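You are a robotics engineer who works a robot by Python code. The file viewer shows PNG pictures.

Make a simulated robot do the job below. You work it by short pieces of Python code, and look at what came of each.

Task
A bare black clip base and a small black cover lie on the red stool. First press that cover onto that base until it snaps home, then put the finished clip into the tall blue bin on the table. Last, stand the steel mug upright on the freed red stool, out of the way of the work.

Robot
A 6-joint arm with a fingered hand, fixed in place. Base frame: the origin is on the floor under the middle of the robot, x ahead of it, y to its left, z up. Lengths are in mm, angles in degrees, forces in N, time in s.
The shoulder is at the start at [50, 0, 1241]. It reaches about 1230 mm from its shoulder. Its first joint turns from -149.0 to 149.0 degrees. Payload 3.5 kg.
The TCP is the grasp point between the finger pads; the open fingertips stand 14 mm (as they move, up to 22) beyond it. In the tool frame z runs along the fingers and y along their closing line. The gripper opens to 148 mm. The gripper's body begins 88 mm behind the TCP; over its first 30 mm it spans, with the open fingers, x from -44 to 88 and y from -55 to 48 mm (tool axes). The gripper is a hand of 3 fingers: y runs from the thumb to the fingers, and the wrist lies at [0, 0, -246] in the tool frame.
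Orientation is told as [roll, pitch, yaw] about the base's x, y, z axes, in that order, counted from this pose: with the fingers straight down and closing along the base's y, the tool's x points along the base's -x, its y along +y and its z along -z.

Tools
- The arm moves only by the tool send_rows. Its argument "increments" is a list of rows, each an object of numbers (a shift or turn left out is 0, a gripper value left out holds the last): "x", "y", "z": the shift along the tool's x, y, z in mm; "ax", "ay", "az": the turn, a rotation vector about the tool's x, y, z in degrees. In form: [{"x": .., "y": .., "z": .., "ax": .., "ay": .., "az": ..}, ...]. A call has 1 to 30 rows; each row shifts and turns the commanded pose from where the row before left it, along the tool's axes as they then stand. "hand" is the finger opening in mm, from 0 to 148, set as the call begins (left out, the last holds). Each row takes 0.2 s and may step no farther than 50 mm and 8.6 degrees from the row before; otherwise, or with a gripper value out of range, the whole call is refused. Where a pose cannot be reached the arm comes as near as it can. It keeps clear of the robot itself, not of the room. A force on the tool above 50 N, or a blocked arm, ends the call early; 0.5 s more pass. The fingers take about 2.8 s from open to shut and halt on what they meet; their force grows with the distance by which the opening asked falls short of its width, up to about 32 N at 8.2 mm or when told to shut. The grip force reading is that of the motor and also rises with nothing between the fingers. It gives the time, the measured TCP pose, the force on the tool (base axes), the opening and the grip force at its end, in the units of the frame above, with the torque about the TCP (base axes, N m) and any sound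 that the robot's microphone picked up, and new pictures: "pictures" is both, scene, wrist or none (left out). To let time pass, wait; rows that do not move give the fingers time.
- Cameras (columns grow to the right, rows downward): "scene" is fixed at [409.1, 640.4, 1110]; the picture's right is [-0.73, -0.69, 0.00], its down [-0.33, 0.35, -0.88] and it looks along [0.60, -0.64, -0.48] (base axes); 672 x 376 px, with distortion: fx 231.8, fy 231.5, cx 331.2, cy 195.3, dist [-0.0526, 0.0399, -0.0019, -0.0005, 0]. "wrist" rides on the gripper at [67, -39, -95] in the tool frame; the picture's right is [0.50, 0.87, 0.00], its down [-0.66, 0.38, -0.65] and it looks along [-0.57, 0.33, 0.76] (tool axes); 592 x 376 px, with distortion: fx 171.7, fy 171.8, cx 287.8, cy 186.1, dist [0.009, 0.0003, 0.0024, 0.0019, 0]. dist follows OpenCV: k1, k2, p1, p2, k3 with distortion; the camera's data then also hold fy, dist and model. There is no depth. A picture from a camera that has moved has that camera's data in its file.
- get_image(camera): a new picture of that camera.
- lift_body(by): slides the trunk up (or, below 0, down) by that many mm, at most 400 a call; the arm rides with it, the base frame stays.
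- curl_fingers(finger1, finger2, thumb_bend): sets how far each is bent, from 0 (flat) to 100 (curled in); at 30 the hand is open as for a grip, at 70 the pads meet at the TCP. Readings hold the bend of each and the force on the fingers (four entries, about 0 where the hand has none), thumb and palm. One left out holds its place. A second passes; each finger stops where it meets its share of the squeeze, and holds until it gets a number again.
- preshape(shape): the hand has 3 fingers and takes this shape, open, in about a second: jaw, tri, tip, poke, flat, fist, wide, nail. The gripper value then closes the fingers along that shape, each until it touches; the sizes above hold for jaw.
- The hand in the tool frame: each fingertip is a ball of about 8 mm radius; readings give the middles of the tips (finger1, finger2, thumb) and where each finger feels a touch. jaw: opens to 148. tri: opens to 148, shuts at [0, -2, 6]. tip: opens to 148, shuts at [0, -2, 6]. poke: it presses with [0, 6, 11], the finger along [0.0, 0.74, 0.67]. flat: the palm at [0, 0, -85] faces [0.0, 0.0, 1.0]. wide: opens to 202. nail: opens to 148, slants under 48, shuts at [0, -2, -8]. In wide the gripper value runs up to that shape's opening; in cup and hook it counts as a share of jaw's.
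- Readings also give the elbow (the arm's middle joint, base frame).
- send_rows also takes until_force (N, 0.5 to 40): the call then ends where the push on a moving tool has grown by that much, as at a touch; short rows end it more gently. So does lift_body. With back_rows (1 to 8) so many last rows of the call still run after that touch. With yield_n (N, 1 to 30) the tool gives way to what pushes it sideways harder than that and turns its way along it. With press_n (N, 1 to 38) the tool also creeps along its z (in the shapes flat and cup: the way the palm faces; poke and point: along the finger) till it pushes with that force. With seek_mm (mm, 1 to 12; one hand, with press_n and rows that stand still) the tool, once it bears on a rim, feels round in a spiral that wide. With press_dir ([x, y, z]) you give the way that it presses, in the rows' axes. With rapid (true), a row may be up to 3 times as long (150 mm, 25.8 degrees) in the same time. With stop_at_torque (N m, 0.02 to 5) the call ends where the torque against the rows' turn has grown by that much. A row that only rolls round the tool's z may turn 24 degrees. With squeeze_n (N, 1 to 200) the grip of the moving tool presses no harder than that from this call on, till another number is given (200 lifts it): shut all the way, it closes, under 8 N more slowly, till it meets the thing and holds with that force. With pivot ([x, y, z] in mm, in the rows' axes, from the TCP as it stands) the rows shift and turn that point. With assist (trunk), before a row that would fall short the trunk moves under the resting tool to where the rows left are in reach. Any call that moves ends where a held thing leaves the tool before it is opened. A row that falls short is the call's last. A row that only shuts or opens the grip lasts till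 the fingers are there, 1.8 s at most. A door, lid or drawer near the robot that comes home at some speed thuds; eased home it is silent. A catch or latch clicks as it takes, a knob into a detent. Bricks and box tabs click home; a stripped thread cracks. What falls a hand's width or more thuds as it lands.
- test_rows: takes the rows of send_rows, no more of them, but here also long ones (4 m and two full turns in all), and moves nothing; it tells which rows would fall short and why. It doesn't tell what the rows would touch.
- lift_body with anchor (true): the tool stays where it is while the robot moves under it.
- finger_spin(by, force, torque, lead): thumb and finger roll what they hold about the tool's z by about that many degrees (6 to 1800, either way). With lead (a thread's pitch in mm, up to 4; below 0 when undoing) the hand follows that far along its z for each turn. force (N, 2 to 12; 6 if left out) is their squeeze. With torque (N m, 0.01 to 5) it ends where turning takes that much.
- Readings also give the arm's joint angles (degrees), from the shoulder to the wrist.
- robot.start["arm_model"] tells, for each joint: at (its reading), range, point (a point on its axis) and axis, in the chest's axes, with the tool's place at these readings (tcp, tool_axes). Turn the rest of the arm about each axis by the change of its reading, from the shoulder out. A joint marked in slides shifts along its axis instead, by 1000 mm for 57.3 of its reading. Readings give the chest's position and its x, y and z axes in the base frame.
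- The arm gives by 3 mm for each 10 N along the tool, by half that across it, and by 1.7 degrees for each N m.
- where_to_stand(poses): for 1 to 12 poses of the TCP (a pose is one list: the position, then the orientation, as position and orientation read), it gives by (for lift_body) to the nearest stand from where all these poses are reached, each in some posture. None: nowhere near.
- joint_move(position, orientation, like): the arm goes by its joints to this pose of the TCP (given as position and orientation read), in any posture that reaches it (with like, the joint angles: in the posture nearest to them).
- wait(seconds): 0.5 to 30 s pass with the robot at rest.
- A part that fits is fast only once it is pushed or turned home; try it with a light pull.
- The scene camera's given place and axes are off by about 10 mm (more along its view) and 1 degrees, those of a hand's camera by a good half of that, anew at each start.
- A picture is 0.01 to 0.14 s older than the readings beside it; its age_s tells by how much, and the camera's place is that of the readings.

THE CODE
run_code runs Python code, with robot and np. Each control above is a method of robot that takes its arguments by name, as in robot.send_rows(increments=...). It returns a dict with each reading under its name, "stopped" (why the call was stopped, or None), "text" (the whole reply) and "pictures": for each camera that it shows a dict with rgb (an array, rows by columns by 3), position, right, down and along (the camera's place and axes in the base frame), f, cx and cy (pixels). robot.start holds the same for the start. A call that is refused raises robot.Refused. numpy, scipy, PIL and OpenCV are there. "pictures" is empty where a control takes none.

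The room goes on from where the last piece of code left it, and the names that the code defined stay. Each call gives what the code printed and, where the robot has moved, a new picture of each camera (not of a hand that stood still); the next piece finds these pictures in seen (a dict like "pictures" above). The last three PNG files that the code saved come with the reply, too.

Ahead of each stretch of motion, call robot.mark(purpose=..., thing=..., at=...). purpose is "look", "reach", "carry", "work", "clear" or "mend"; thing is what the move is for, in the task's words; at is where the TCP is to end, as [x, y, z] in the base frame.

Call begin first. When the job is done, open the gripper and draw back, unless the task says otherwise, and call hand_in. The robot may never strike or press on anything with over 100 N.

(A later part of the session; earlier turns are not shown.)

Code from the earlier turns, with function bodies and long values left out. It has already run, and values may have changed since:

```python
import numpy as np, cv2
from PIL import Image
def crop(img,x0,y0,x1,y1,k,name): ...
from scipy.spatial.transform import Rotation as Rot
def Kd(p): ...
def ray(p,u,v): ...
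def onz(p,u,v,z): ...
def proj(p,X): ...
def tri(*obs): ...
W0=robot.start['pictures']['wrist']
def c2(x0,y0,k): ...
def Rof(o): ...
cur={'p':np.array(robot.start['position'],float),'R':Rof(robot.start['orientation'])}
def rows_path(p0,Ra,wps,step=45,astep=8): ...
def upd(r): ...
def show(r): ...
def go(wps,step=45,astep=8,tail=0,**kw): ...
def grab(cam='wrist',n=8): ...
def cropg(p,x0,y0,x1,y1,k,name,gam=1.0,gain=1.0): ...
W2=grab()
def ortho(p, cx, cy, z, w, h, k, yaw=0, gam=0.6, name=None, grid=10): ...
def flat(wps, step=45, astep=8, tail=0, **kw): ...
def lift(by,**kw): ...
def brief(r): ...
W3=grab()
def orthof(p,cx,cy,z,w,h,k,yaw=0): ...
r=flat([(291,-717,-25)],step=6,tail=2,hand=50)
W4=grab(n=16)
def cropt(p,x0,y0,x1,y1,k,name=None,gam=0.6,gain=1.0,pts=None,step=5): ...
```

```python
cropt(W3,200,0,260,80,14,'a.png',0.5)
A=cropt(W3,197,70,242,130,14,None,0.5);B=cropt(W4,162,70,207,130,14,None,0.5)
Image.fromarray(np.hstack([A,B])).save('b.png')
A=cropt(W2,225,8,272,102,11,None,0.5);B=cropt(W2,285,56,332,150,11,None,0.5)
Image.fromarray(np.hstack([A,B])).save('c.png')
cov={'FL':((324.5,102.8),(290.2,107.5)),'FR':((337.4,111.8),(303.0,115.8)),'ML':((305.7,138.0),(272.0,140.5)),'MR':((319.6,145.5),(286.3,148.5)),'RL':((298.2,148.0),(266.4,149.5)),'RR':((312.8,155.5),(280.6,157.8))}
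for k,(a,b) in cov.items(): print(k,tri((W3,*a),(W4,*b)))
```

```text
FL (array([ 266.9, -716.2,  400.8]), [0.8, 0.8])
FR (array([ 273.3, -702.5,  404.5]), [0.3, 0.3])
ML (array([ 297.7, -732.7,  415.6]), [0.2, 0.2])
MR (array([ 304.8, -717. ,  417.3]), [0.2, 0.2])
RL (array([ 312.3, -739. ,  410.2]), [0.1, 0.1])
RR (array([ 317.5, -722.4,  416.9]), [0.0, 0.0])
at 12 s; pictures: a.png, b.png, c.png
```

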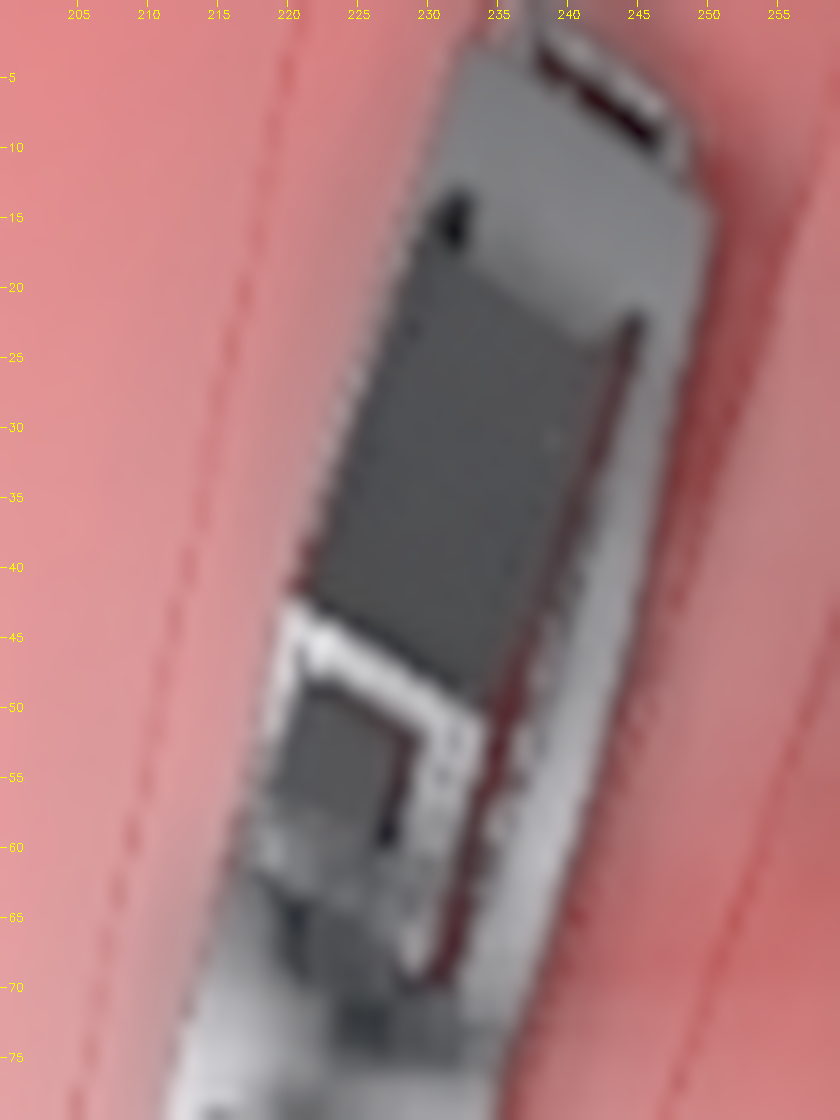

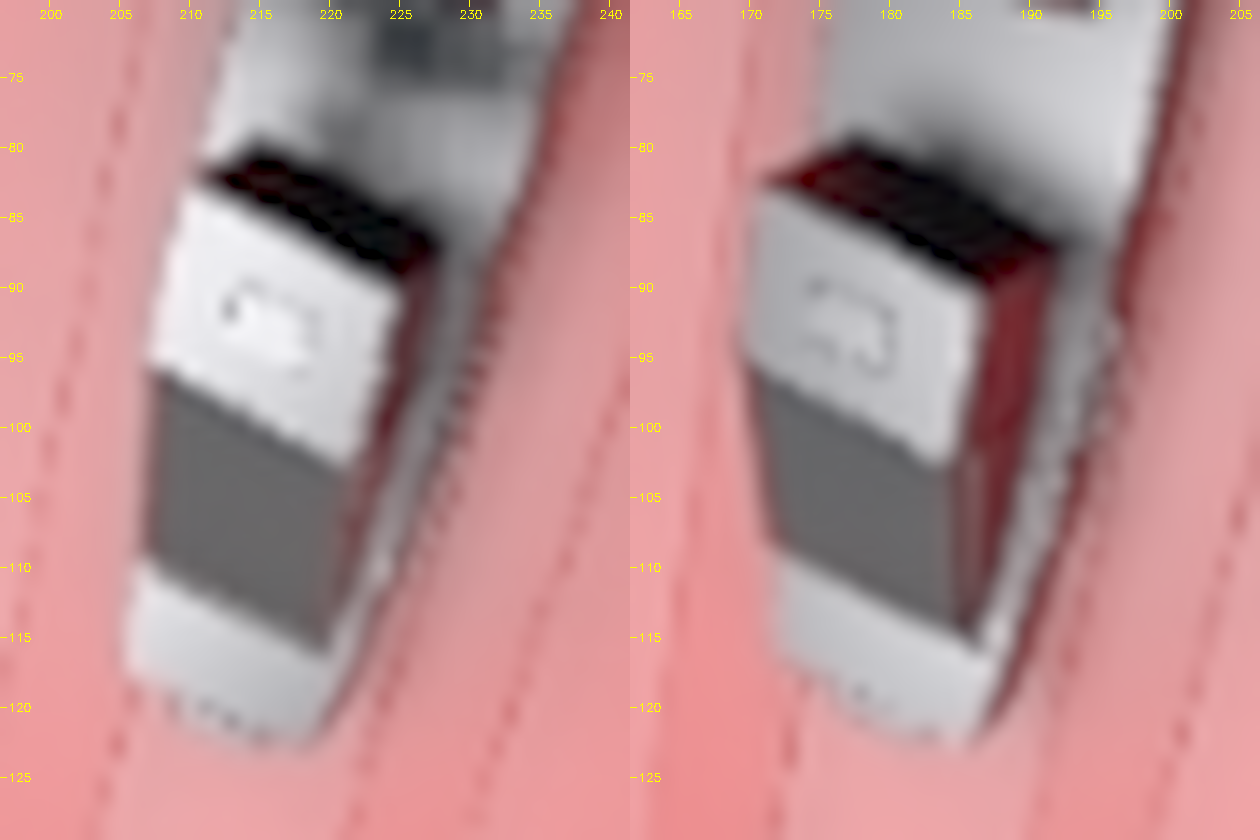

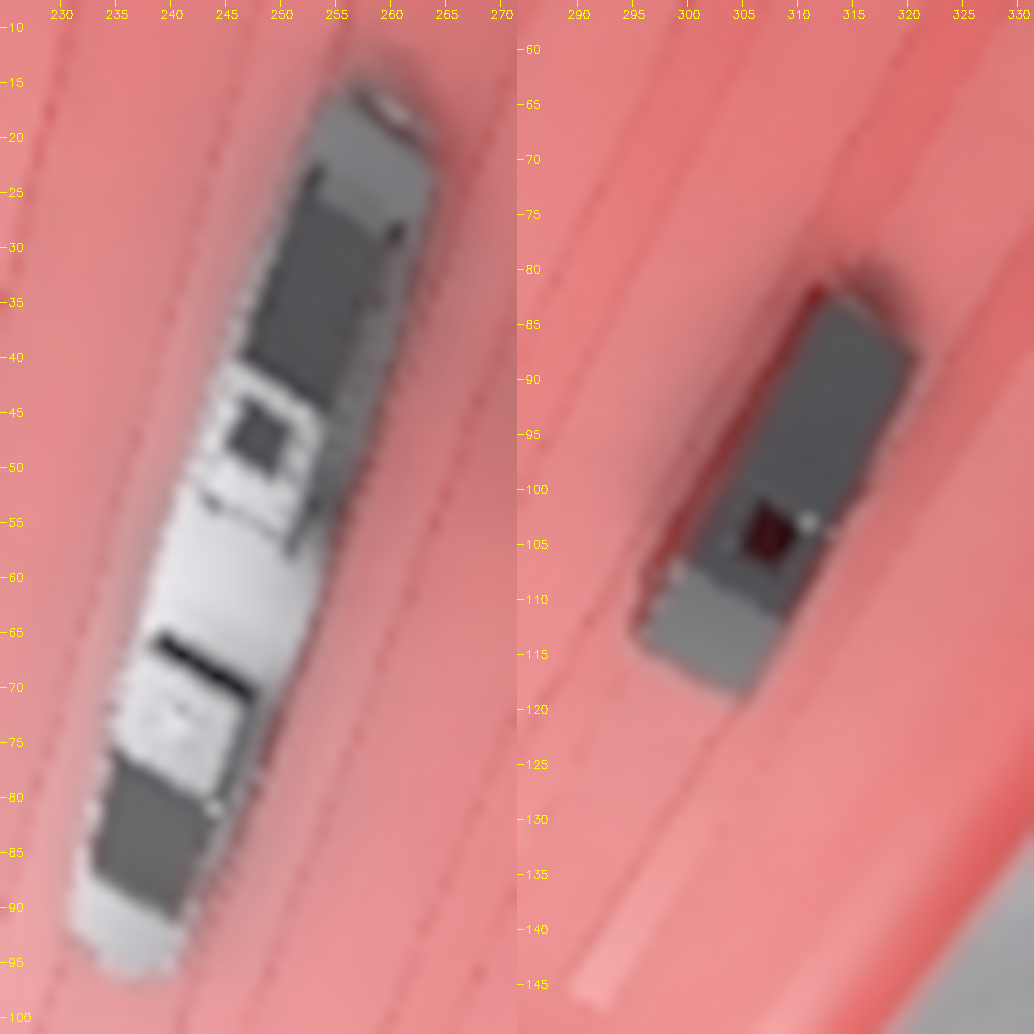

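```python
from scipy.optimize import least_squares
c6=c2(170,0,6)
views={'2':W2,'3':W3,'4':W4}
obs=[] # (view, body, feature, side, u, v, sigma)
def add(body,feat,side,sig=0.4,**kw):
    for k,q in kw.items(): obs.append((k[1:],body,feat,side,q[0],q[1],sig))
L,Rr=-1,1
add('b','a',L,.6,w3=(232.6,2.0),w4=(189.2,4.0));add('b','a',Rr,.6,w3=(250.3,14.5),w4=(208.6,16.8),w2=(264.0,22.5))
add('b','b',L,w3=(220.3,42.0),w4=(177.0,43.2),w2=(245.7,39.7));add('b','b',Rr,w3=(234.5,51.0),w4=(192.2,52.5),w2=(254.2,45.6))
add('b','c',L,.7,w4=(175.3,61.5),w3=(216.3,61.5),w2=(242.5,53.0));add('b','c',Rr,.6,w4=(190.0,69.8),w3=(229.3,69.5),w2=(250.5,57.8))
add('b','d',Rr,.6,w4=(194.3,70.3),w3=(231.8,70))
add('b','pf',L,w4=(177.0,49.8),w3=(221.3,48.5),w2=(246.5,43.3));add('b','pf',Rr,w4=(184.5,53.7),w3=(228.0,52.3),w2=(251.2,46.2))
add('b','pr',L,w4=(175.5,57.5),w3=(218.8,56.3),w2=(244.8,48.3));add('b','pr',Rr,w4=(182.3,61.0),w3=(226.3,60.0),w2=(249.5,51.2))
add('b','f',L,w3=(210.0,82.5),w4=(170.7,82.5),w2=(237.6,66.0));add('b','f',Rr,w3=(225.2,90.0),w4=(187.0,90.0),w2=(247.0,71.8))
add('b','g',L,w3=(214.8,79.7),w4=(177.5,78.8));add('b','g',Rr,w3=(228.2,86.7),w4=(192.3,87.0))
add('b','h',L,w3=(207.0,95.7),w4=(169.3,95.3),w2=(234.7,75.7));add('b','h',Rr,w3=(221.6,103.3),w4=(184.3,103.2),w2=(244.0,81.0))
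add('b','i',L,w3=(206.5,109.5),w4=(171.7,108.5),w2=(232.5,87.0));add('b','i',Rr,w3=(220.0,116.5),w4=(186.5,116.2),w2=(241.2,91.5))
add('b','j',L,.8,w3=(205.3,117.5),w4=(171.8,116.5));add('b','j',Rr,.8,w3=(219,123),w4=(186,123))
add('b','k',L,.6,w3=(232.3,13),w4=(189.8,14.5),w2=(253.5,22.3));add('b','k',Rr,.6,w3=(245.3,22),w4=(202.8,24),w2=(261,28))
add('c','F',L,w3=(324.5,102.8),w4=(290.2,107.5),w2=(312.8,82));add('c','F',Rr,w3=(337.4,111.8),w4=(303.0,115.8),w2=(321.3,87.8))
add('c','M',L,w3=(305.7,138.0),w4=(272.0,140.5),w2=(299.3,106.8));add('c','M',Rr,w3=(319.6,145.5),w4=(286.3,148.5),w2=(308.8,112))
add('c','R',L,w3=(298.2,148.0),w4=(266.4,149.5),w2=(295.2,114));add('c','R',Rr,w3=(312.8,155.5),w4=(280.6,157.8),w2=(304.8,119.6))
add('c','wf',L,.5,w4=(282.3,132.3),w3=(316.3,129.5),w2=(306.8,100.6));add('c','wf',Rr,.5,w4=(288,136.3),w3=(322,133),w2=(310.8,103.3))
add('c','wr',L,.5,w4=(277.8,139.2),w3=(312.2,136.5),w2=(304.2,105.7));add('c','wr',Rr,.5,w4=(284.5,142.8),w3=(318,140),w2=(308.3,108))
add('c','BF',L,.6,w3=(323.4,101.3),w4=(289.5,105.5),w2=(312,81));add('c','BR',L,.8,w3=(299.6,136.5),w4=(269,139.8))
def rib(n,end,**kw):
    for k,q in kw.items():
        for s,pp in zip((L,Rr),q):
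            if pp: obs.append((k[1:],'s',(n,end),s,*c6(*pp),0.4))
rib(1,-1,w3=[(1030,15),(1078,60)],w4=[(773,57),(825,103)],w2=[(905,95),(937,125)])
rib(2,-1,w3=[(1180,153),(1225,195)],w4=[(933,198),(978,240)],w2=[(1003,180),(1035,207)])
rib(3,-1,w4=[(1077,322),(1117,360)],w2=[(1098,258),(1127,283)])
rib(0,-1,w2=[(795,3),(828,35)])
rib(3,1,w3=[(720,1090),(748,1108)],w4=[(560,1097),(592,1113)],w2=[(717,877),(740,888)])
rib(2,1,w3=[(622,1050),(655,1067)],w4=[(458,1050),(497,1070)],w2=[(642,840),(667,852)])
rib(1,1,w3=[(510,1000),(548,1018)])
rib(0,1,w3=[(393,950),(432,972)],w2=[(478,757),(508,772)])
rib(-1,1,w3=[(270,897),(313,918)],w2=[(392,712),(425,728)])
rib(-2,1,w3=[(135,843),(183,863)],w2=[(296,667),(330,683)])
rib(-3,1,w2=[(200,617),(237,633)])
P0=dict(z0=400,sx=263,sy=-772,syaw=-26,sl=82,sp=25.5,sw=4,bx=233,by=-803,byaw=-25,cx=297,cy=-724,cyaw=-25,
 hp=3,ua=-32,wa=7,ub=-5,ww=6,hw=11,uc=7,pl=3,pw=3,hpf=15,hpr=16,uf=22,w2=6.5,h2=13,uh=34,ui=52,uj=60,wj=7,uk=-24,
 uF=-28,hF=6,cw=8.5,uM=7,hM=17,uR=20,hR=17,wl=3.3,wwin=3.3,uBR=12,uBF=-28)
def featpt(P,body,f,s):
    if body=='s':
        n,e=f;loc=(e*P['sl'],n*P['sp']+s*P['sw'],0);o=(P['sx'],P['sy'],P['syaw'])
    elif body=='b':
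        loc={'a':(P['ua'],P['wa'],P['hp']),'b':(P['ub'],P['ww'],P['hw']),'c':(P['uc'],P['ww'],P['hw']),'d':(P['uc'],P['ww'],P['hp']),
        'pf':(-P['pl'],P['pw'],P['hpf']),'pr':(P['pl'],P['pw'],P['hpr']),'f':(P['uf'],P['w2'],P['h2']),'g':(P['uf'],P['w2'],P['hp']),'h':(P['uh'],P['w2'],P['h2']),
        'i':(P['ui'],P['w2'],P['hp']),'j':(P['uj'],P['wj'],P['hp']),'k':(P['uk'],P['ww'],P['hp'])}[f]
        loc=(loc[0],s*loc[1],loc[2]);o=(P['bx'],P['by'],P['byaw'])
    else:
        hr=lambda u:P['hF']+(P['hM']-P['hF'])*(u-P['uF'])/(P['uM']-P['uF'])
        loc={'F':(P['uF'],P['cw'],P['hF']),'M':(P['uM'],P['cw'],P['hM']),'R':(P['uR'],P['cw'],P['hR']),'wf':(-P['wl'],P['wwin'],hr(-P['wl'])),'wr':(P['wl'],P['wwin'],hr(P['wl'])),
        'BF':(P['uBF'],P['cw'],0),'BR':(P['uBR'],P['cw'],0)}[f]
        loc=(loc[0],s*loc[1],loc[2]);o=(P['cx'],P['cy'],P['cyaw'])
    c,sn=np.cos(np.radians(o[2])),np.sin(np.radians(o[2]))
    return np.array([o[0]+c*loc[0]-sn*loc[1],o[1]+sn*loc[0]+c*loc[1],P['z0']+loc[2]])
def corr(p,m,d=np.zeros(6)):
    C=np.stack([p['right'],p['down'],p['along']],1).astype(float)
    u_,_,vt=np.linalg.svd(C);C=u_@vt
    pos=np.array(p['position'])+C@m[:3]+d[:3]
    C=Rot.from_rotvec(d[3:],degrees=True).as_matrix()@C@Rot.from_rotvec(m[3:],degrees=True).as_matrix()
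    q=dict(p);q.update(position=pos,right=C[:,0],down=C[:,1],along=C[:,2]);return q
def solve(extra=None):
    keys=list(P0);vk=list(views)
    def unpack(x):
        P=dict(zip(keys,x));m=x[len(keys):len(keys)+6];D=x[len(keys)+6:].reshape(-1,6)
        return P,m,D,{k:corr(views[k],m,D[i]) for i,k in enumerate(vk)}
    def res(x):
        P,m,D,V=unpack(x);out=[]
        for k in vk:
            oo=[o for o in obs if o[0]==k]
            if not oo: continue
            X=np.array([featpt(P,o[1],o[2],o[3]) for o in oo]);uv=proj(V[k],X)
            out.append(((uv-np.array([o[4:6] for o in oo]))/np.array([o[6] for o in oo])[:,None]).ravel())
        out+= [m[:3]/3.5,m[3:]/0.5,(D[:,:3]/0.4).ravel(),(D[:,3:]/0.1).ravel(),np.array([(P['uBF']-P['uF'])/0.5,(P['hR']-P['hM'])/1.5,(P['hp']-3)/1.0])]
        if extra: out.append(extra(P,m,V))
        return np.concatenate(out)
    x0=np.r_[[P0[k] for k in keys],np.zeros(6+6*len(vk))].astype(float)
    s=least_squares(res,x0,loss='soft_l1',f_scale=1.5)
    sd=np.sqrt(np.diag(np.linalg.pinv(s.jac.T@s.jac)))
    P,m,D,V=unpack(s.x)
    print('rms',np.sqrt(np.mean(s.fun**2)));print(', '.join(f'{k}={P[k]:.1f}({sd[i]:.1f})' for i,k in enumerate(keys)))
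    print('mount',np.round(m,2).tolist(),np.round(sd[len(keys):len(keys)+6],2).tolist());print(np.round(D,2).tolist())
    return P,m,V
P,M,V=solve()
```

```text
rms 0.8461604566965985
z0=401.4(3.8), sx=262.1(3.6), sy=-772.5(3.6), syaw=-26.4(0.5), sl=82.9(0.6), sp=25.5(0.2), sw=4.2(0.1), bx=230.0(3.6), by=-801.2(3.6), byaw=-26.4(0.5), cx=291.6(3.6), cy=-721.2(3.7), cyaw=-27.7(0.7), hp=5.5(1.2), ua=-28.7(0.3), wa=6.4(0.2), ub=-4.7(0.2), ww=5.2(0.1), hw=17.5(1.2), uc=8.8(0.3), pl=2.5(0.1), pw=2.5(0.1), hpf=23.4(1.1), hpr=24.4(1.1), uf=24.8(0.3), w2=6.3(0.1), h2=17.0(1.1), uh=36.9(0.4), ui=54.5(0.5), uj=62.5(0.7), wj=6.7(0.4), uk=-23.2(0.3), uF=-26.1(0.4), hF=5.2(1.3), cw=8.4(0.2), uM=7.3(0.3), hM=20.8(1.1), uR=19.9(0.5), hR=21.2(1.3), wl=3.5(0.2), wwin=3.7(0.2), uBR=17.3(0.8), uBF=-26.0(0.5)
mount [0.51, -0.43, -0.31, -0.01, -0.06, 0.29] [3.48, 3.49, 3.5, 0.21, 0.35, 0.4]
[[-0.01, -0.09, 0.06, -0.02, 0.04, 0.0], [0.26, 0.41, -0.48, 0.08, -0.03, 0.01], [-0.26, -0.27, 0.37, -0.05, -0.02, -0.03]]
at 12 s; pictures: none, as the robot has not moved
```

```python
def toolcam(p,r):
    R=Rof(r['orientation']);q=dict(p)
    q['position']=R.T@(np.array(p['position'])-np.array(r['position']))
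    for k in ('right','down','along'): q[k]=R.T@np.array(p[k])
    return q
TC=toolcam(W4,cur['r']);print({k:np.round(TC[k],4).tolist() for k in ('position','right','down','along')})
print({k:np.round(toolcam(W0,robot.start)[k],4).tolist() for k in ('position','right','down','along')})
def overlay(p,cam,tips,x0,y0,x1,y1,k,name,rad=8,gam=0.7):
    a=cropt(p,x0,y0,x1,y1,k,None,gam,step=10)
    for t in tips:
        uv=proj(cam,t)[0];d=(np.array(t)-cam['position'])@cam['along']
        c=(int((uv[0]-x0+.5)*k),int((uv[1]-y0+.5)*k))
        cv2.circle(a,c,int(rad/d*171.7*k),(255,255,0),1);cv2.circle(a,c,2,(255,255,0),-1)
    Image.fromarray(a).save(name)
overlay(W4,TC,cur['r']['fingertips'],170,115,390,330,6,'a.png')
overlay(W3,TC,robot.start['fingertips'],50,80,470,330,3,'b.png')
```

```text
{'position': [68.2675, -39.5108, -94.2884], 'right': [0.4997, 0.8662, 0.0002], 'down': [-0.6551, 0.3781, -0.6541], 'along': [-0.5667, 0.3267, 0.7564]}
{'position': [68.0329, -38.5188, -95.8], 'right': [0.5018, 0.865, -0.0001], 'down': [-0.6539, 0.3793, -0.6545], 'along': [-0.5661, 0.3285, 0.756]}
at 12 s; pictures: a.png, b.png
```

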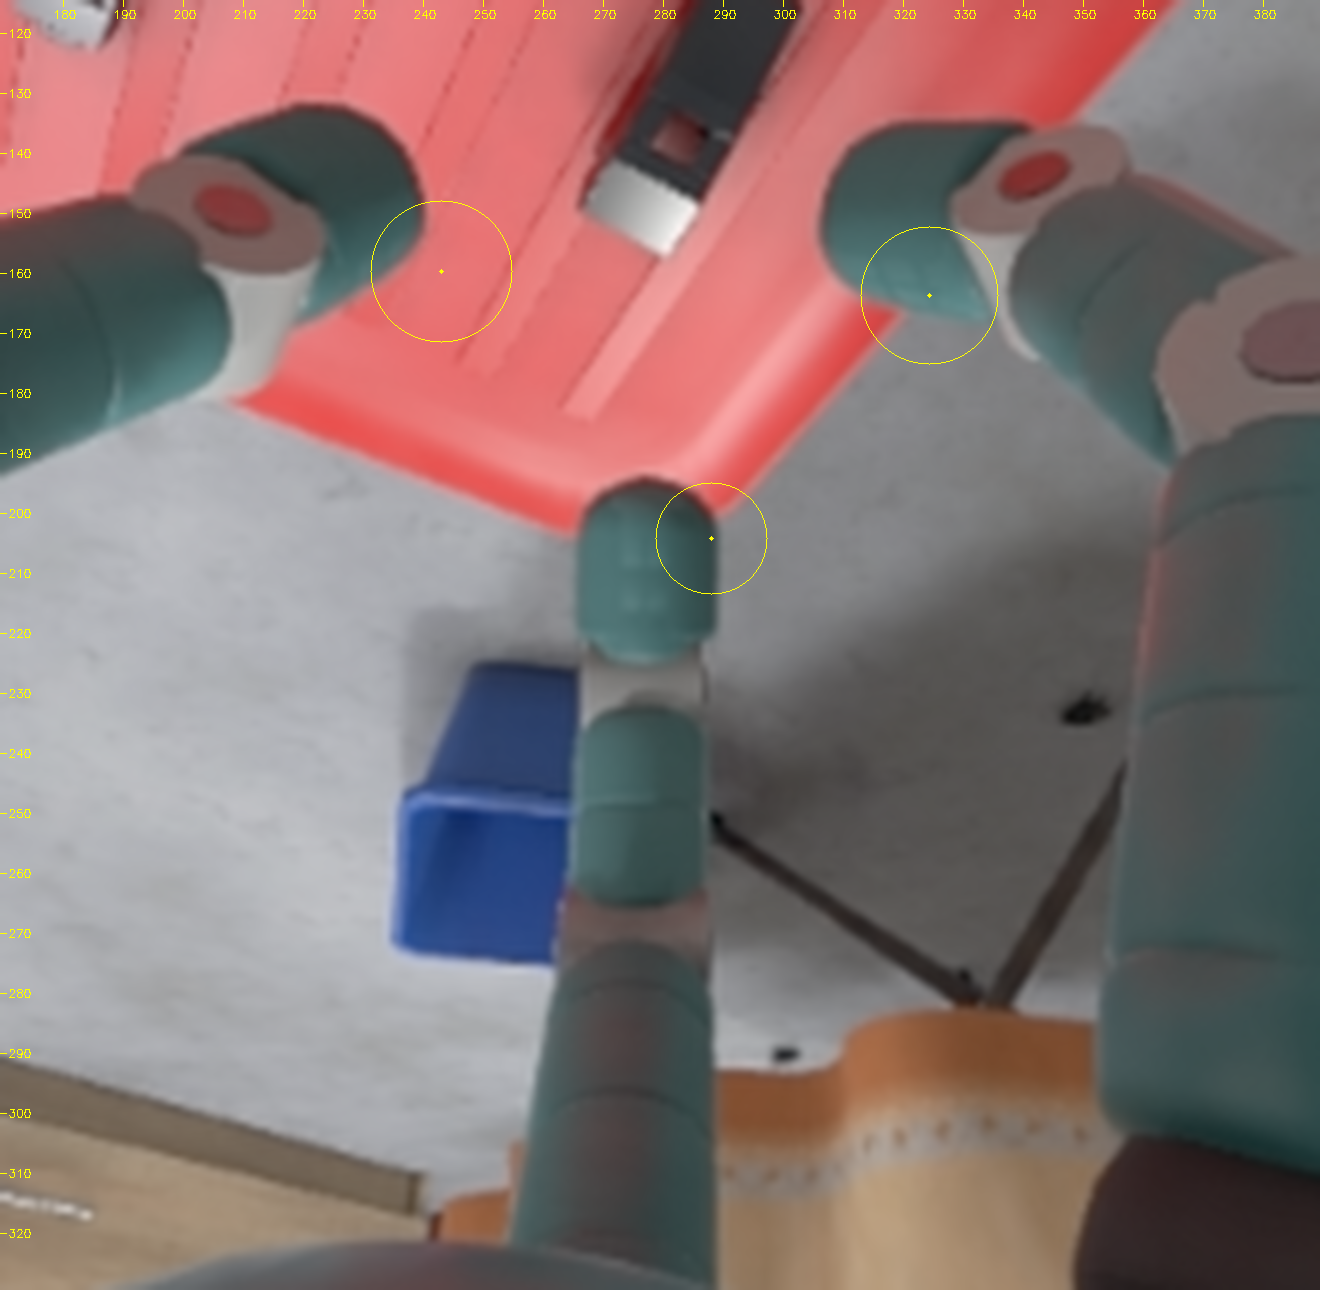

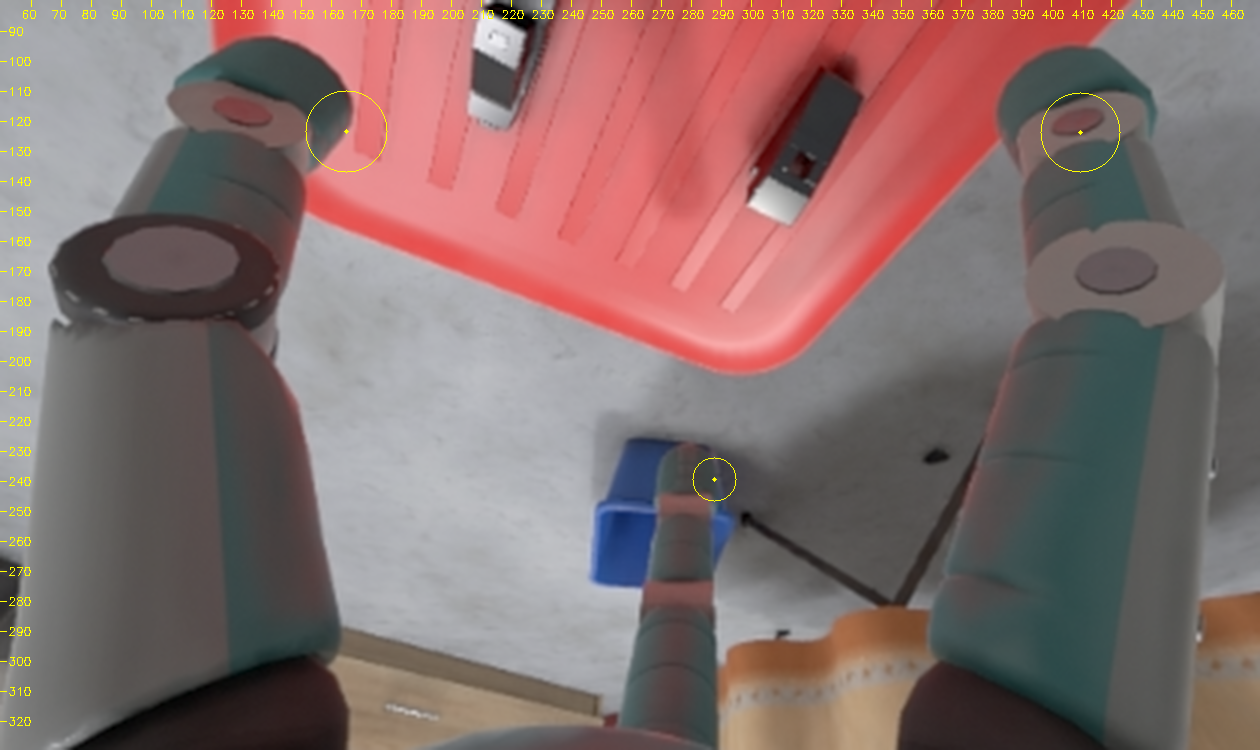

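```python
TCn=dict(TC);TCn.update(position=np.array([67.4,-39.,-95.]),right=np.array([.5,.866,0]),down=np.array([-.6547,.378,-.6546]),along=np.array([-.5669,.3273,.756]))
ca=c2(170,115,6);cb=c2(50,80,3)
sil=[(0,cur['r']['fingertips'],{2:[ca(*q) for q in [(320,103),(375,120),(410,160),(425,207),(410,255),(375,283)]],0:[ca(*q) for q in [(900,122),(850,150),(822,215),(840,272),(885,305)]],1:[ca(*q) for q in [(577,545),(590,507),(645,477),(700,505),(717,545)]]}),
(1,robot.start['fingertips'],{2:[cb(*q) for q in [(267,37),(315,53),(345,85),(352,105),(345,135)]],0:[cb(*q) for q in [(1075,47),(1030,62),(1002,92),(998,115),(1005,145)]],1:[cb(*q) for q in [(657,475),(668,452),(688,443),(708,452),(717,475)]]})]
rad_dir=np.array([[.866,.5,0],[-.866,.5,0],[0,-1,0]])
def fres(x):
    m=x[:6];rr=x[6];cam=corr(TCn,m);out=[]
    for ci,tips,d in sil:
        for i,pts in d.items():
            C=np.array(tips[i])+rad_dir[i]*x[7+2*ci]+[0,0,x[8+2*ci]]
            for q in pts:
                o,r_=ray(cam,*q);out.append((np.linalg.norm(np.cross(C-o,r_))-rr)/0.5)
    out+=list(m[:3]/5)+list((m[3:]-M[3:])/np.array([.25,.35,.4]))+[(x[7]-x[9])/3,(x[8]-x[10])/3,x[8]/4,x[10]/4]
    return np.array(out)
s=least_squares(fres,np.r_[np.zeros(6),10,5,0,5,0]);sd=np.sqrt(np.diag(np.linalg.inv(s.jac.T@s.jac)))
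print(np.round(s.x,2).tolist());print(np.round(sd,2).tolist());print(np.round(s.fun,1))
print(corr(TCn,s.x[:6])['position'])
```

```text
[6.6, 2.7, -6.29, 0.21, 0.77, -0.38, 11.03, 9.08, 3.07, 8.11, 1.1]
[0.82, 1.69, 4.19, 0.18, 0.27, 0.16, 0.4, 1.36, 2.63, 2.95, 2.61]
[-0.4  1.   1.5  2.7  2.4  1.1  2.9  2.3  0.6 -1.4 -2.5  1.2 -0.7 -3.5
 -4.5 -2.1 -0.8 -0.4 -0.1  0.2  0.3 -0.  -0.4 -0.2 -1.1 -0.4  1.3  0.5
  0.9 -0.  -0.5  1.3  0.5 -1.3  0.9  2.4 -1.7  0.3  0.7  0.8  0.3]
[  72.5  -34.3 -101.5]
at 12 s; pictures: none, as the robot has not moved
```

```python
print(cur['r']['bend'])
robot.mark(purpose='reach',thing='small black cover',at=[299,-720,452])
r=flat([(298.7,-719.9,-57.7)]);brief(r)
W5=grab()
r=upd(robot.curl_fingers(finger2=36));brief(r);print(r['bend'])
r=lift(-38);brief(r)
W6=grab(n=12);r6=r
cropt(W6,200,90,350,220,8,'a.png',0.6,step=10)
cropt(W5,130,0,350,200,6,'b.png',0.6,step=10);
```

```text
[60.0, 60.0, 55.0]
t 13.9 stopped None pos [296.9, -721.3, 490.7] [0.1, -0.2, -57.5] F [0.1, -0.2, 0.2] T [-0.01, -0.02, 0.01] gap 48.2 grip 0.0 ff [0.0, 0.1, 0.1, 0.0, 0.0, 0.0] tips [[27.6, 17.1, 6.7], [-28.2, 15.8, 5.9], [0.2, -32.6, 5.8]]
t 14.7 stopped None pos [296.9, -721.2, 490.7] [0.2, -0.1, -57.5] F [0.7, 0.2, -0.3] T [-0.03, -0.03, 0.02] gap 41.7 grip 0.0 ff [0.0, 0.0, 0.1, 0.0, 0.1, 0.1] tips [[27.6, 17.1, 6.7], [-60.6, 35.4, 6.3], [0.2, -32.6, 5.8]]
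   >> mean force: [0.16, -0.45, 0.19]
[57.0, 36.0, 57.0]
t 15.8 stopped None pos [297.1, -721.8, 452.4] [0.2, -0.1, -57.5] F [0.0, 0.2, -0.1] T [0.0, -0.04, 0.0] gap 41.7 grip 0.1 ff [0.0, 0.1, 0.1, 0.0, 0.0, 0.1] tips [[27.6, 17.1, 6.7], [-61.5, 36.0, 6.7], [0.2, -32.6, 5.8]]
at 16 s; pictures: scene, wrist, a.png, b.png
```

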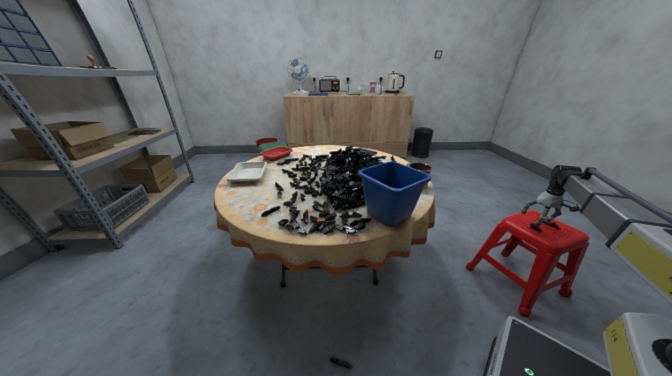

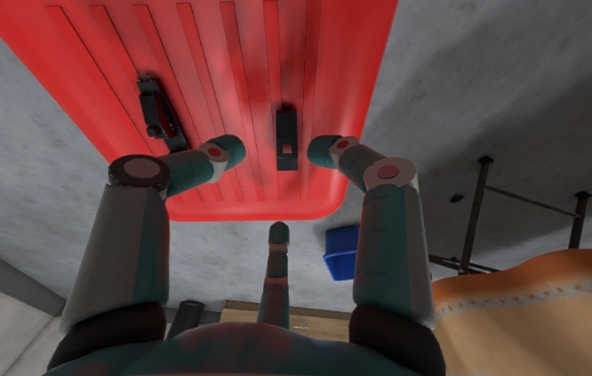

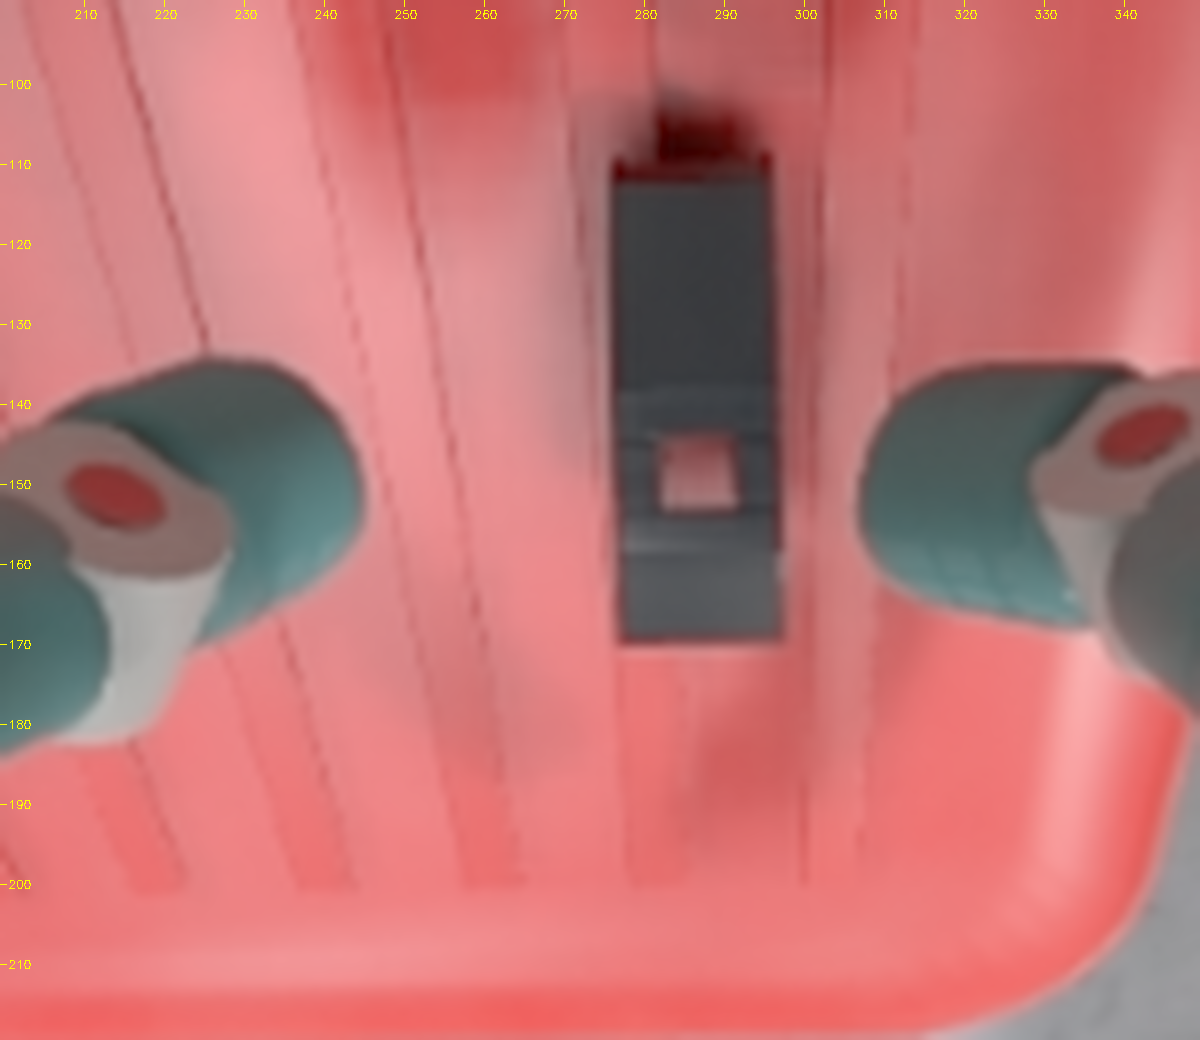

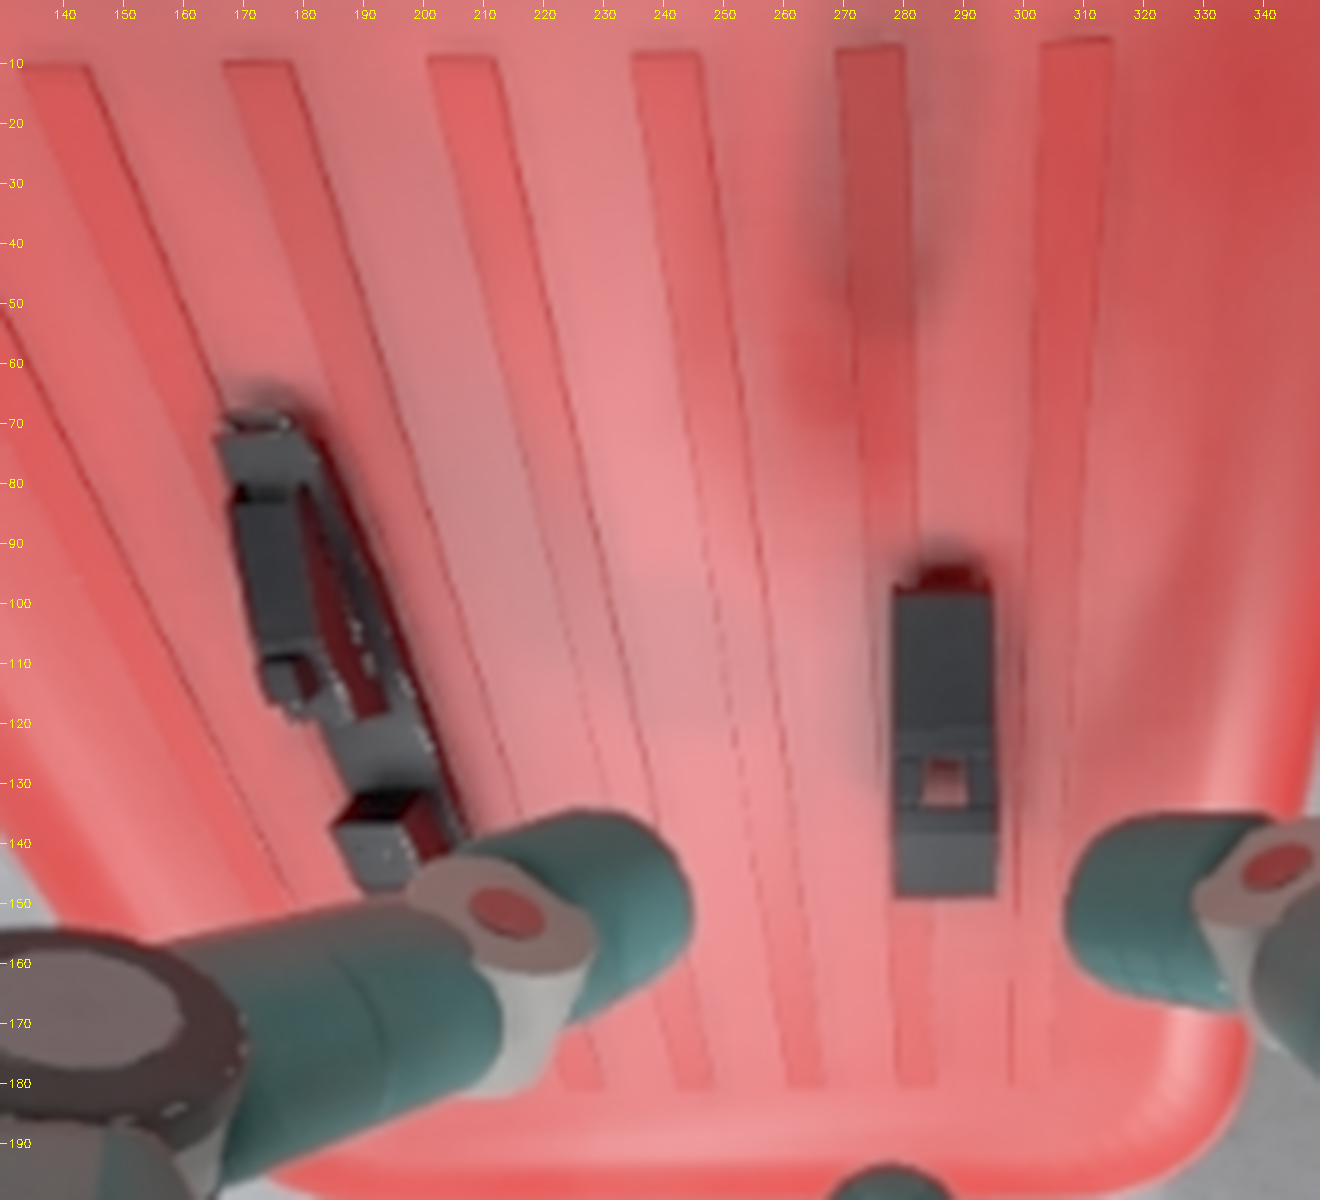

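```python
A=cropt(W5,270,88,305,155,15,None,0.5);B=cropt(W6,268,104,305,171,15,None,0.5)
Image.fromarray(np.hstack([A,B])).save('a.png')
A=cropt(W5,160,62,215,152,12,None,0.5);B=cropt(W6,132,68,192,158,12,None,0.5)
Image.fromarray(np.hstack([A,B])).save('b.png')
cropt(W6,60,0,340,70,5,'c.png',0.6,step=10);
```

```text
at 16 s; pictures: a.png, b.png, c.png
```

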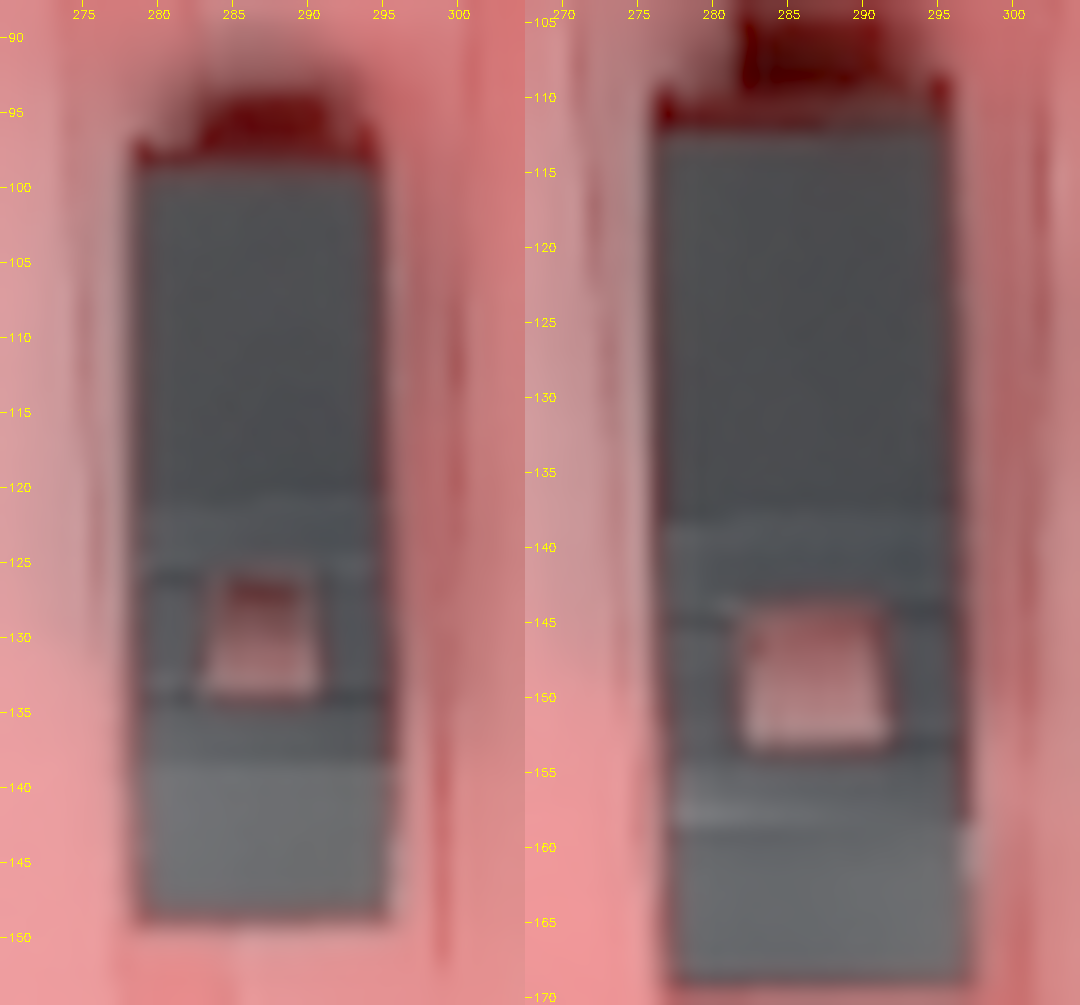

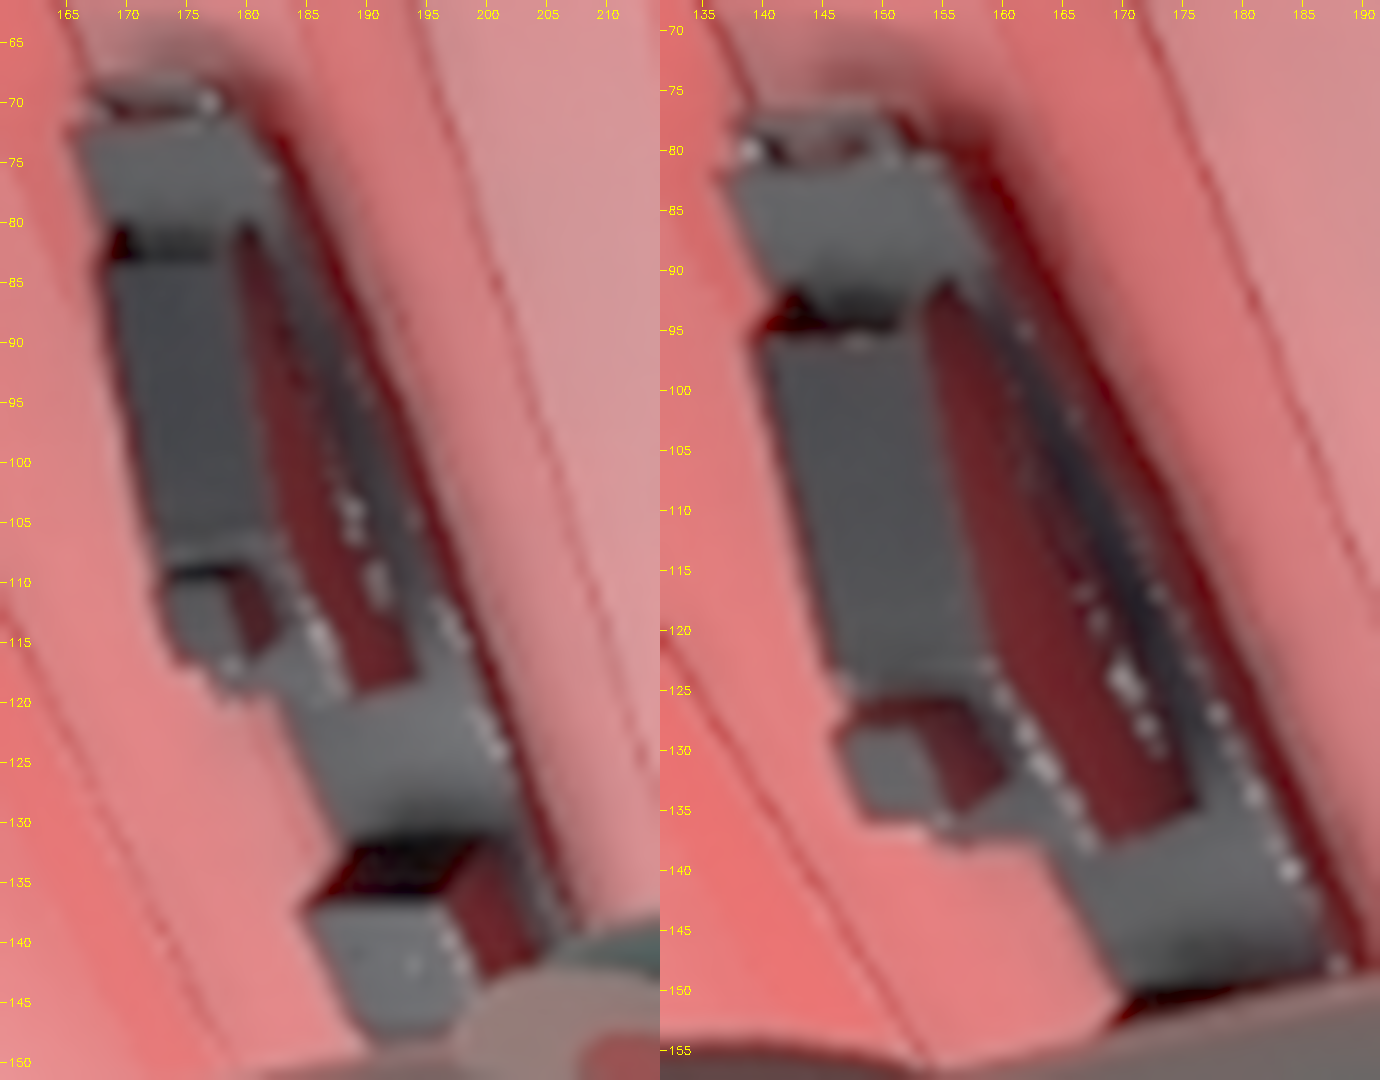

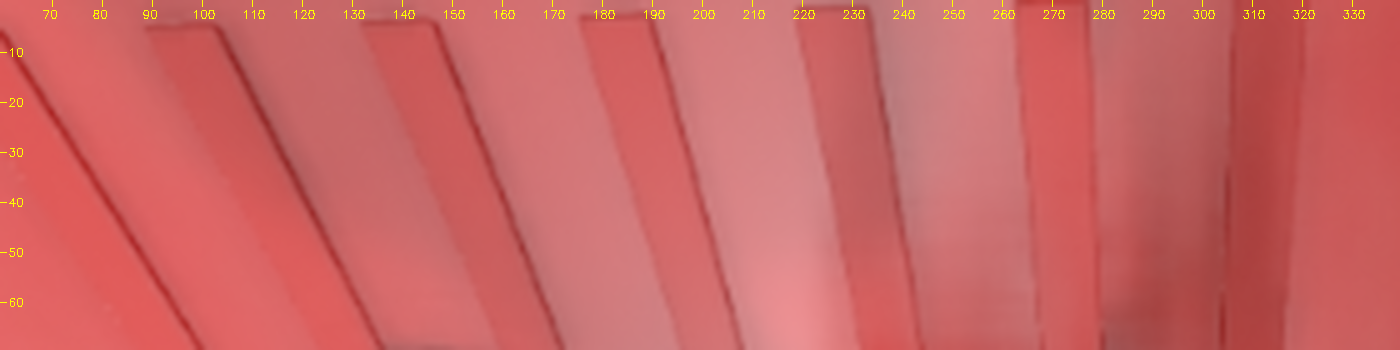

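```python
views['5']=W5;views['6']=W6
add('c','F',L,.3,w5=(278.4,98.5),w6=(276.0,112.4));add('c','F',Rr,.3,w5=(295.0,98.4),w6=(296.2,112.2))
add('c','M',L,.3,w5=(278.0,138.5),w6=(276.5,158.7));add('c','M',Rr,.3,w5=(296.2,138.4),w6=(297.7,158.5))
add('c','R',L,.3,w5=(278.0,149.2),w6=(276.7,169.7));add('c','R',Rr,.3,w5=(295.7,149.0),w6=(297.5,169.4))
add('c','wf',L,w5=(283.2,125.2),w6=(281.7,143.5));add('c','wf',Rr,w5=(290.7,125.0),w6=(291.6,143.2))
add('c','wr',L,w5=(282.8,134.4),w6=(281.7,154.0));add('c','wr',Rr,w5=(291.2,134.4),w6=(292.3,153.6))
add('c','BF',L,.6,w5=(278.4,96.7),w6=(276,109));add('c','BF',Rr,.6,w5=(294.8,96),w6=(296,108.5))
add('b','a',L,.6,w5=(164.9,72.1),w6=(136.1,82.3));add('b','a',Rr,.6,w5=(180.2,71.3),w6=(155.3,80.8))
add('b','k',L,.6,w5=(169.3,80),w6=(142.9,91.7));add('b','k',Rr,.6,w5=(180.5,80),w6=(155.7,90.8))
add('b','b',L,.6,w5=(172.6,106.7),w6=(145.7,122.9));add('b','b',Rr,.6,w5=(182.6,106.1),w6=(159,121.8))
add('b','c',L,.6,w5=(178,120),w6=(154.8,138.2));add('b','c',Rr,w5=(188.7,120),w6=(168.6,138.2))
add('b','d',Rr,w5=(194.7,118),w6=(176.8,134.6))
add('b','pf',L,w5=(172.8,110.3),w6=(145.8,128.3));add('b','pf',Rr,w5=(178.3,110),w6=(152.8,127.7))
add('b','pr',L,w5=(174.3,116.9),w6=(148.3,136));add('b','pr',Rr,w5=(180.2,116.7),w6=(156.1,135.7))
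add('b','f',L,w5=(184.3,136.9));add('b','f',Rr,w5=(196.2,136.3));add('b','g',L,w5=(188.7,131.8));add('b','g',Rr,w5=(201.2,130.8));add('b','h',L,.6,w5=(190.2,148.6))
def rib2(view,cv,end,d):
    for n,q in d.items():
        for s_,pp in zip((L,Rr),q): obs.append((view,'s',(n,end),s_,*cv(*pp),0.4))
rib2('5',c2(130,0,6),-1,{3:[(1040,40),(1113,37)],2:[(835,47),(905,45)],1:[(630,52),(698,50)],0:[(427,56),(495,55)],-1:[(222,61),(290,60)],-2:[(20,65),(88,65)]})
rib2('5',c2(130,0,6),1,{2:[(903,1087),(937,1087)],1:[(790,1088),(826,1087)],0:[(680,1091),(715,1090)],-1:[(568,1093),(605,1093)]})
rib2('6',c2(60,0,5),-1,{-2:[(145,27),(218,25)],-1:[(362,21),(435,20)],0:[(579,16),(652,13)],1:[(796,8),(870,6)]})
rib2('6',c2(200,90,8),1,{2:[(632,887),(688,886)],1:[(467,889),(524,887)],0:[(303,892),(359,891)],-1:[(137,895),(190,893)]})
P0.update(P);P0['hp']=4
P,M,V=solve()
print('tool cam',corr(TCn,M)['position'])
cc=c2(200,90,8)
sil=[(0,r6['fingertips'],{2:[cc(*q) for q in [(230,357),(300,375),(345,425),(366,495),(345,555),(310,587)]],0:[cc(*q) for q in [(970,362),(905,392),(870,440),(857,500),(875,565),(930,605)]]}),sil[1],
 (0,[[27.6,17.1,6.7],[-28.2,15.8,5.9],[0.2,-32.6,5.8]],{1:sil[0][2][1]})]
s=least_squares(fres,np.r_[np.zeros(6),10,5,0,5,0]);sd=np.sqrt(np.diag(np.linalg.inv(s.jac.T@s.jac)))
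print(np.round(s.x,2).tolist());print(np.round(sd,2).tolist());print(np.round(s.fun,1))
print(corr(TCn,s.x[:6])['position'])
```

```text
rms 1.0139038025723086
z0=399.5(4.3), sx=266.2(1.1), sy=-763.3(1.0), syaw=-26.2(0.5), sl=83.6(0.4), sp=25.7(0.1), sw=4.3(0.1), bx=233.7(1.2), by=-791.7(1.2), byaw=-26.2(0.5), cx=295.1(1.0), cy=-711.6(1.0), cyaw=-26.8(0.5), hp=7.5(0.5), ua=-28.7(0.2), wa=6.5(0.2), ub=-4.6(0.1), ww=5.2(0.1), hw=19.7(0.4), uc=8.7(0.2), pl=2.6(0.1), pw=2.5(0.1), hpf=25.6(0.4), hpr=26.8(0.4), uf=24.9(0.2), w2=6.3(0.1), h2=19.2(0.5), uh=37.0(0.3), ui=54.6(0.4), uj=62.7(0.6), wj=6.7(0.4), uk=-23.0(0.2), uF=-25.8(0.3), hF=7.3(0.9), cw=8.5(0.1), uM=7.5(0.2), hM=22.4(0.6), uR=20.0(0.4), hR=21.5(0.8), wl=3.8(0.1), wwin=4.0(0.1), uBR=17.8(0.8), uBF=-25.9(0.3)
mount [10.18, 2.79, 2.54, 0.05, -0.05, -0.05] [1.27, 2.87, 3.21, 0.13, 0.31, 0.35]
[[-0.09, 0.11, 0.08, 0.03, 0.02, -0.02], [0.18, 0.36, -0.84, 0.1, -0.04, -0.03], [-0.17, -0.33, 0.24, -0.04, -0.02, -0.07], [0.32, -0.45, 0.43, -0.1, 0.08, 0.3], [-0.21, 0.26, -0.16, 0.03, 0.0, -0.02]]
tool cam [ 69.2 -28.3 -94.9]
[8.45, 2.57, 1.16, 0.07, 0.02, -0.65, 10.33, 3.44, 0.74, 2.53, -0.23]
[0.76, 1.69, 4.22, 0.18, 0.27, 0.16, 0.41, 1.31, 2.63, 2.97, 2.62]
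[-0.5  0.1 -0.2  0.4  0.2 -0.1  1.5  1.3  0.8  0.6  0.6 -0.6 -0.4  0.2
  0.5  0.7  0.7 -0.3 -0.7 -0.5 -1.4 -0.6  1.   0.1  0.6 -0.1 -0.2 -0.4
 -0.7 -0.8 -1.4 -0.4  1.7  0.5  0.2  0.1  0.2 -1.5  0.3  0.3  0.2 -0.1]
[ 69.3 -30.3 -95.8]
at 16 s; pictures: none, as the robot has not moved
```

```python
robot.mark(purpose='reach',thing='small black cover',at=[305.6,-717.3,418])
r=flat([(305.6,-717.3,-56.8)],step=6);brief(r)
r=lift(-42,until_force=2);brief(r)
W7=grab(n=12);r7=r
cropt(W7,200,90,350,220,8,'a.png',0.6,step=10);
```

```text
t 16.4 stopped None pos [304.3, -717.2, 452.3] [0.0, 0.0, -57.0] F [0.0, -0.2, 0.8] T [0.0, 0.02, 0.01] gap 41.7 grip 0.0 ff [0.0, 0.0, 0.0, 0.0, 0.0, 0.0] tips [[27.6, 17.1, 6.7], [-61.5, 36.0, 6.7], [0.2, -32.6, 5.8]]
t 19.5 stopped the force on the tool changed by as much as was asked; the commanded pose is now the measured one pos [303.6, -716.2, 415.0] [-0.1, 0.0, -57.0] F [0.8, 0.5, 2.1] T [0.04, 0.03, 0.02] gap 42.0 grip 1.3 ff [1.2, 0.0, 0.1, 0.0, 0.4, 0.0] tips [[28.1, 16.6, 5.4], [-61.5, 36.0, 6.7], [0.2, -32.6, 5.8]]
   >> touch: [[28.2, 15.4, 15.6], -, [-0.1, -34.8, 15.5]]
   >> stopped: the force on the tool changed by as much as was asked; the commanded pose is now the measured one
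at 19 s; pictures: scene, wrist, a.png
```

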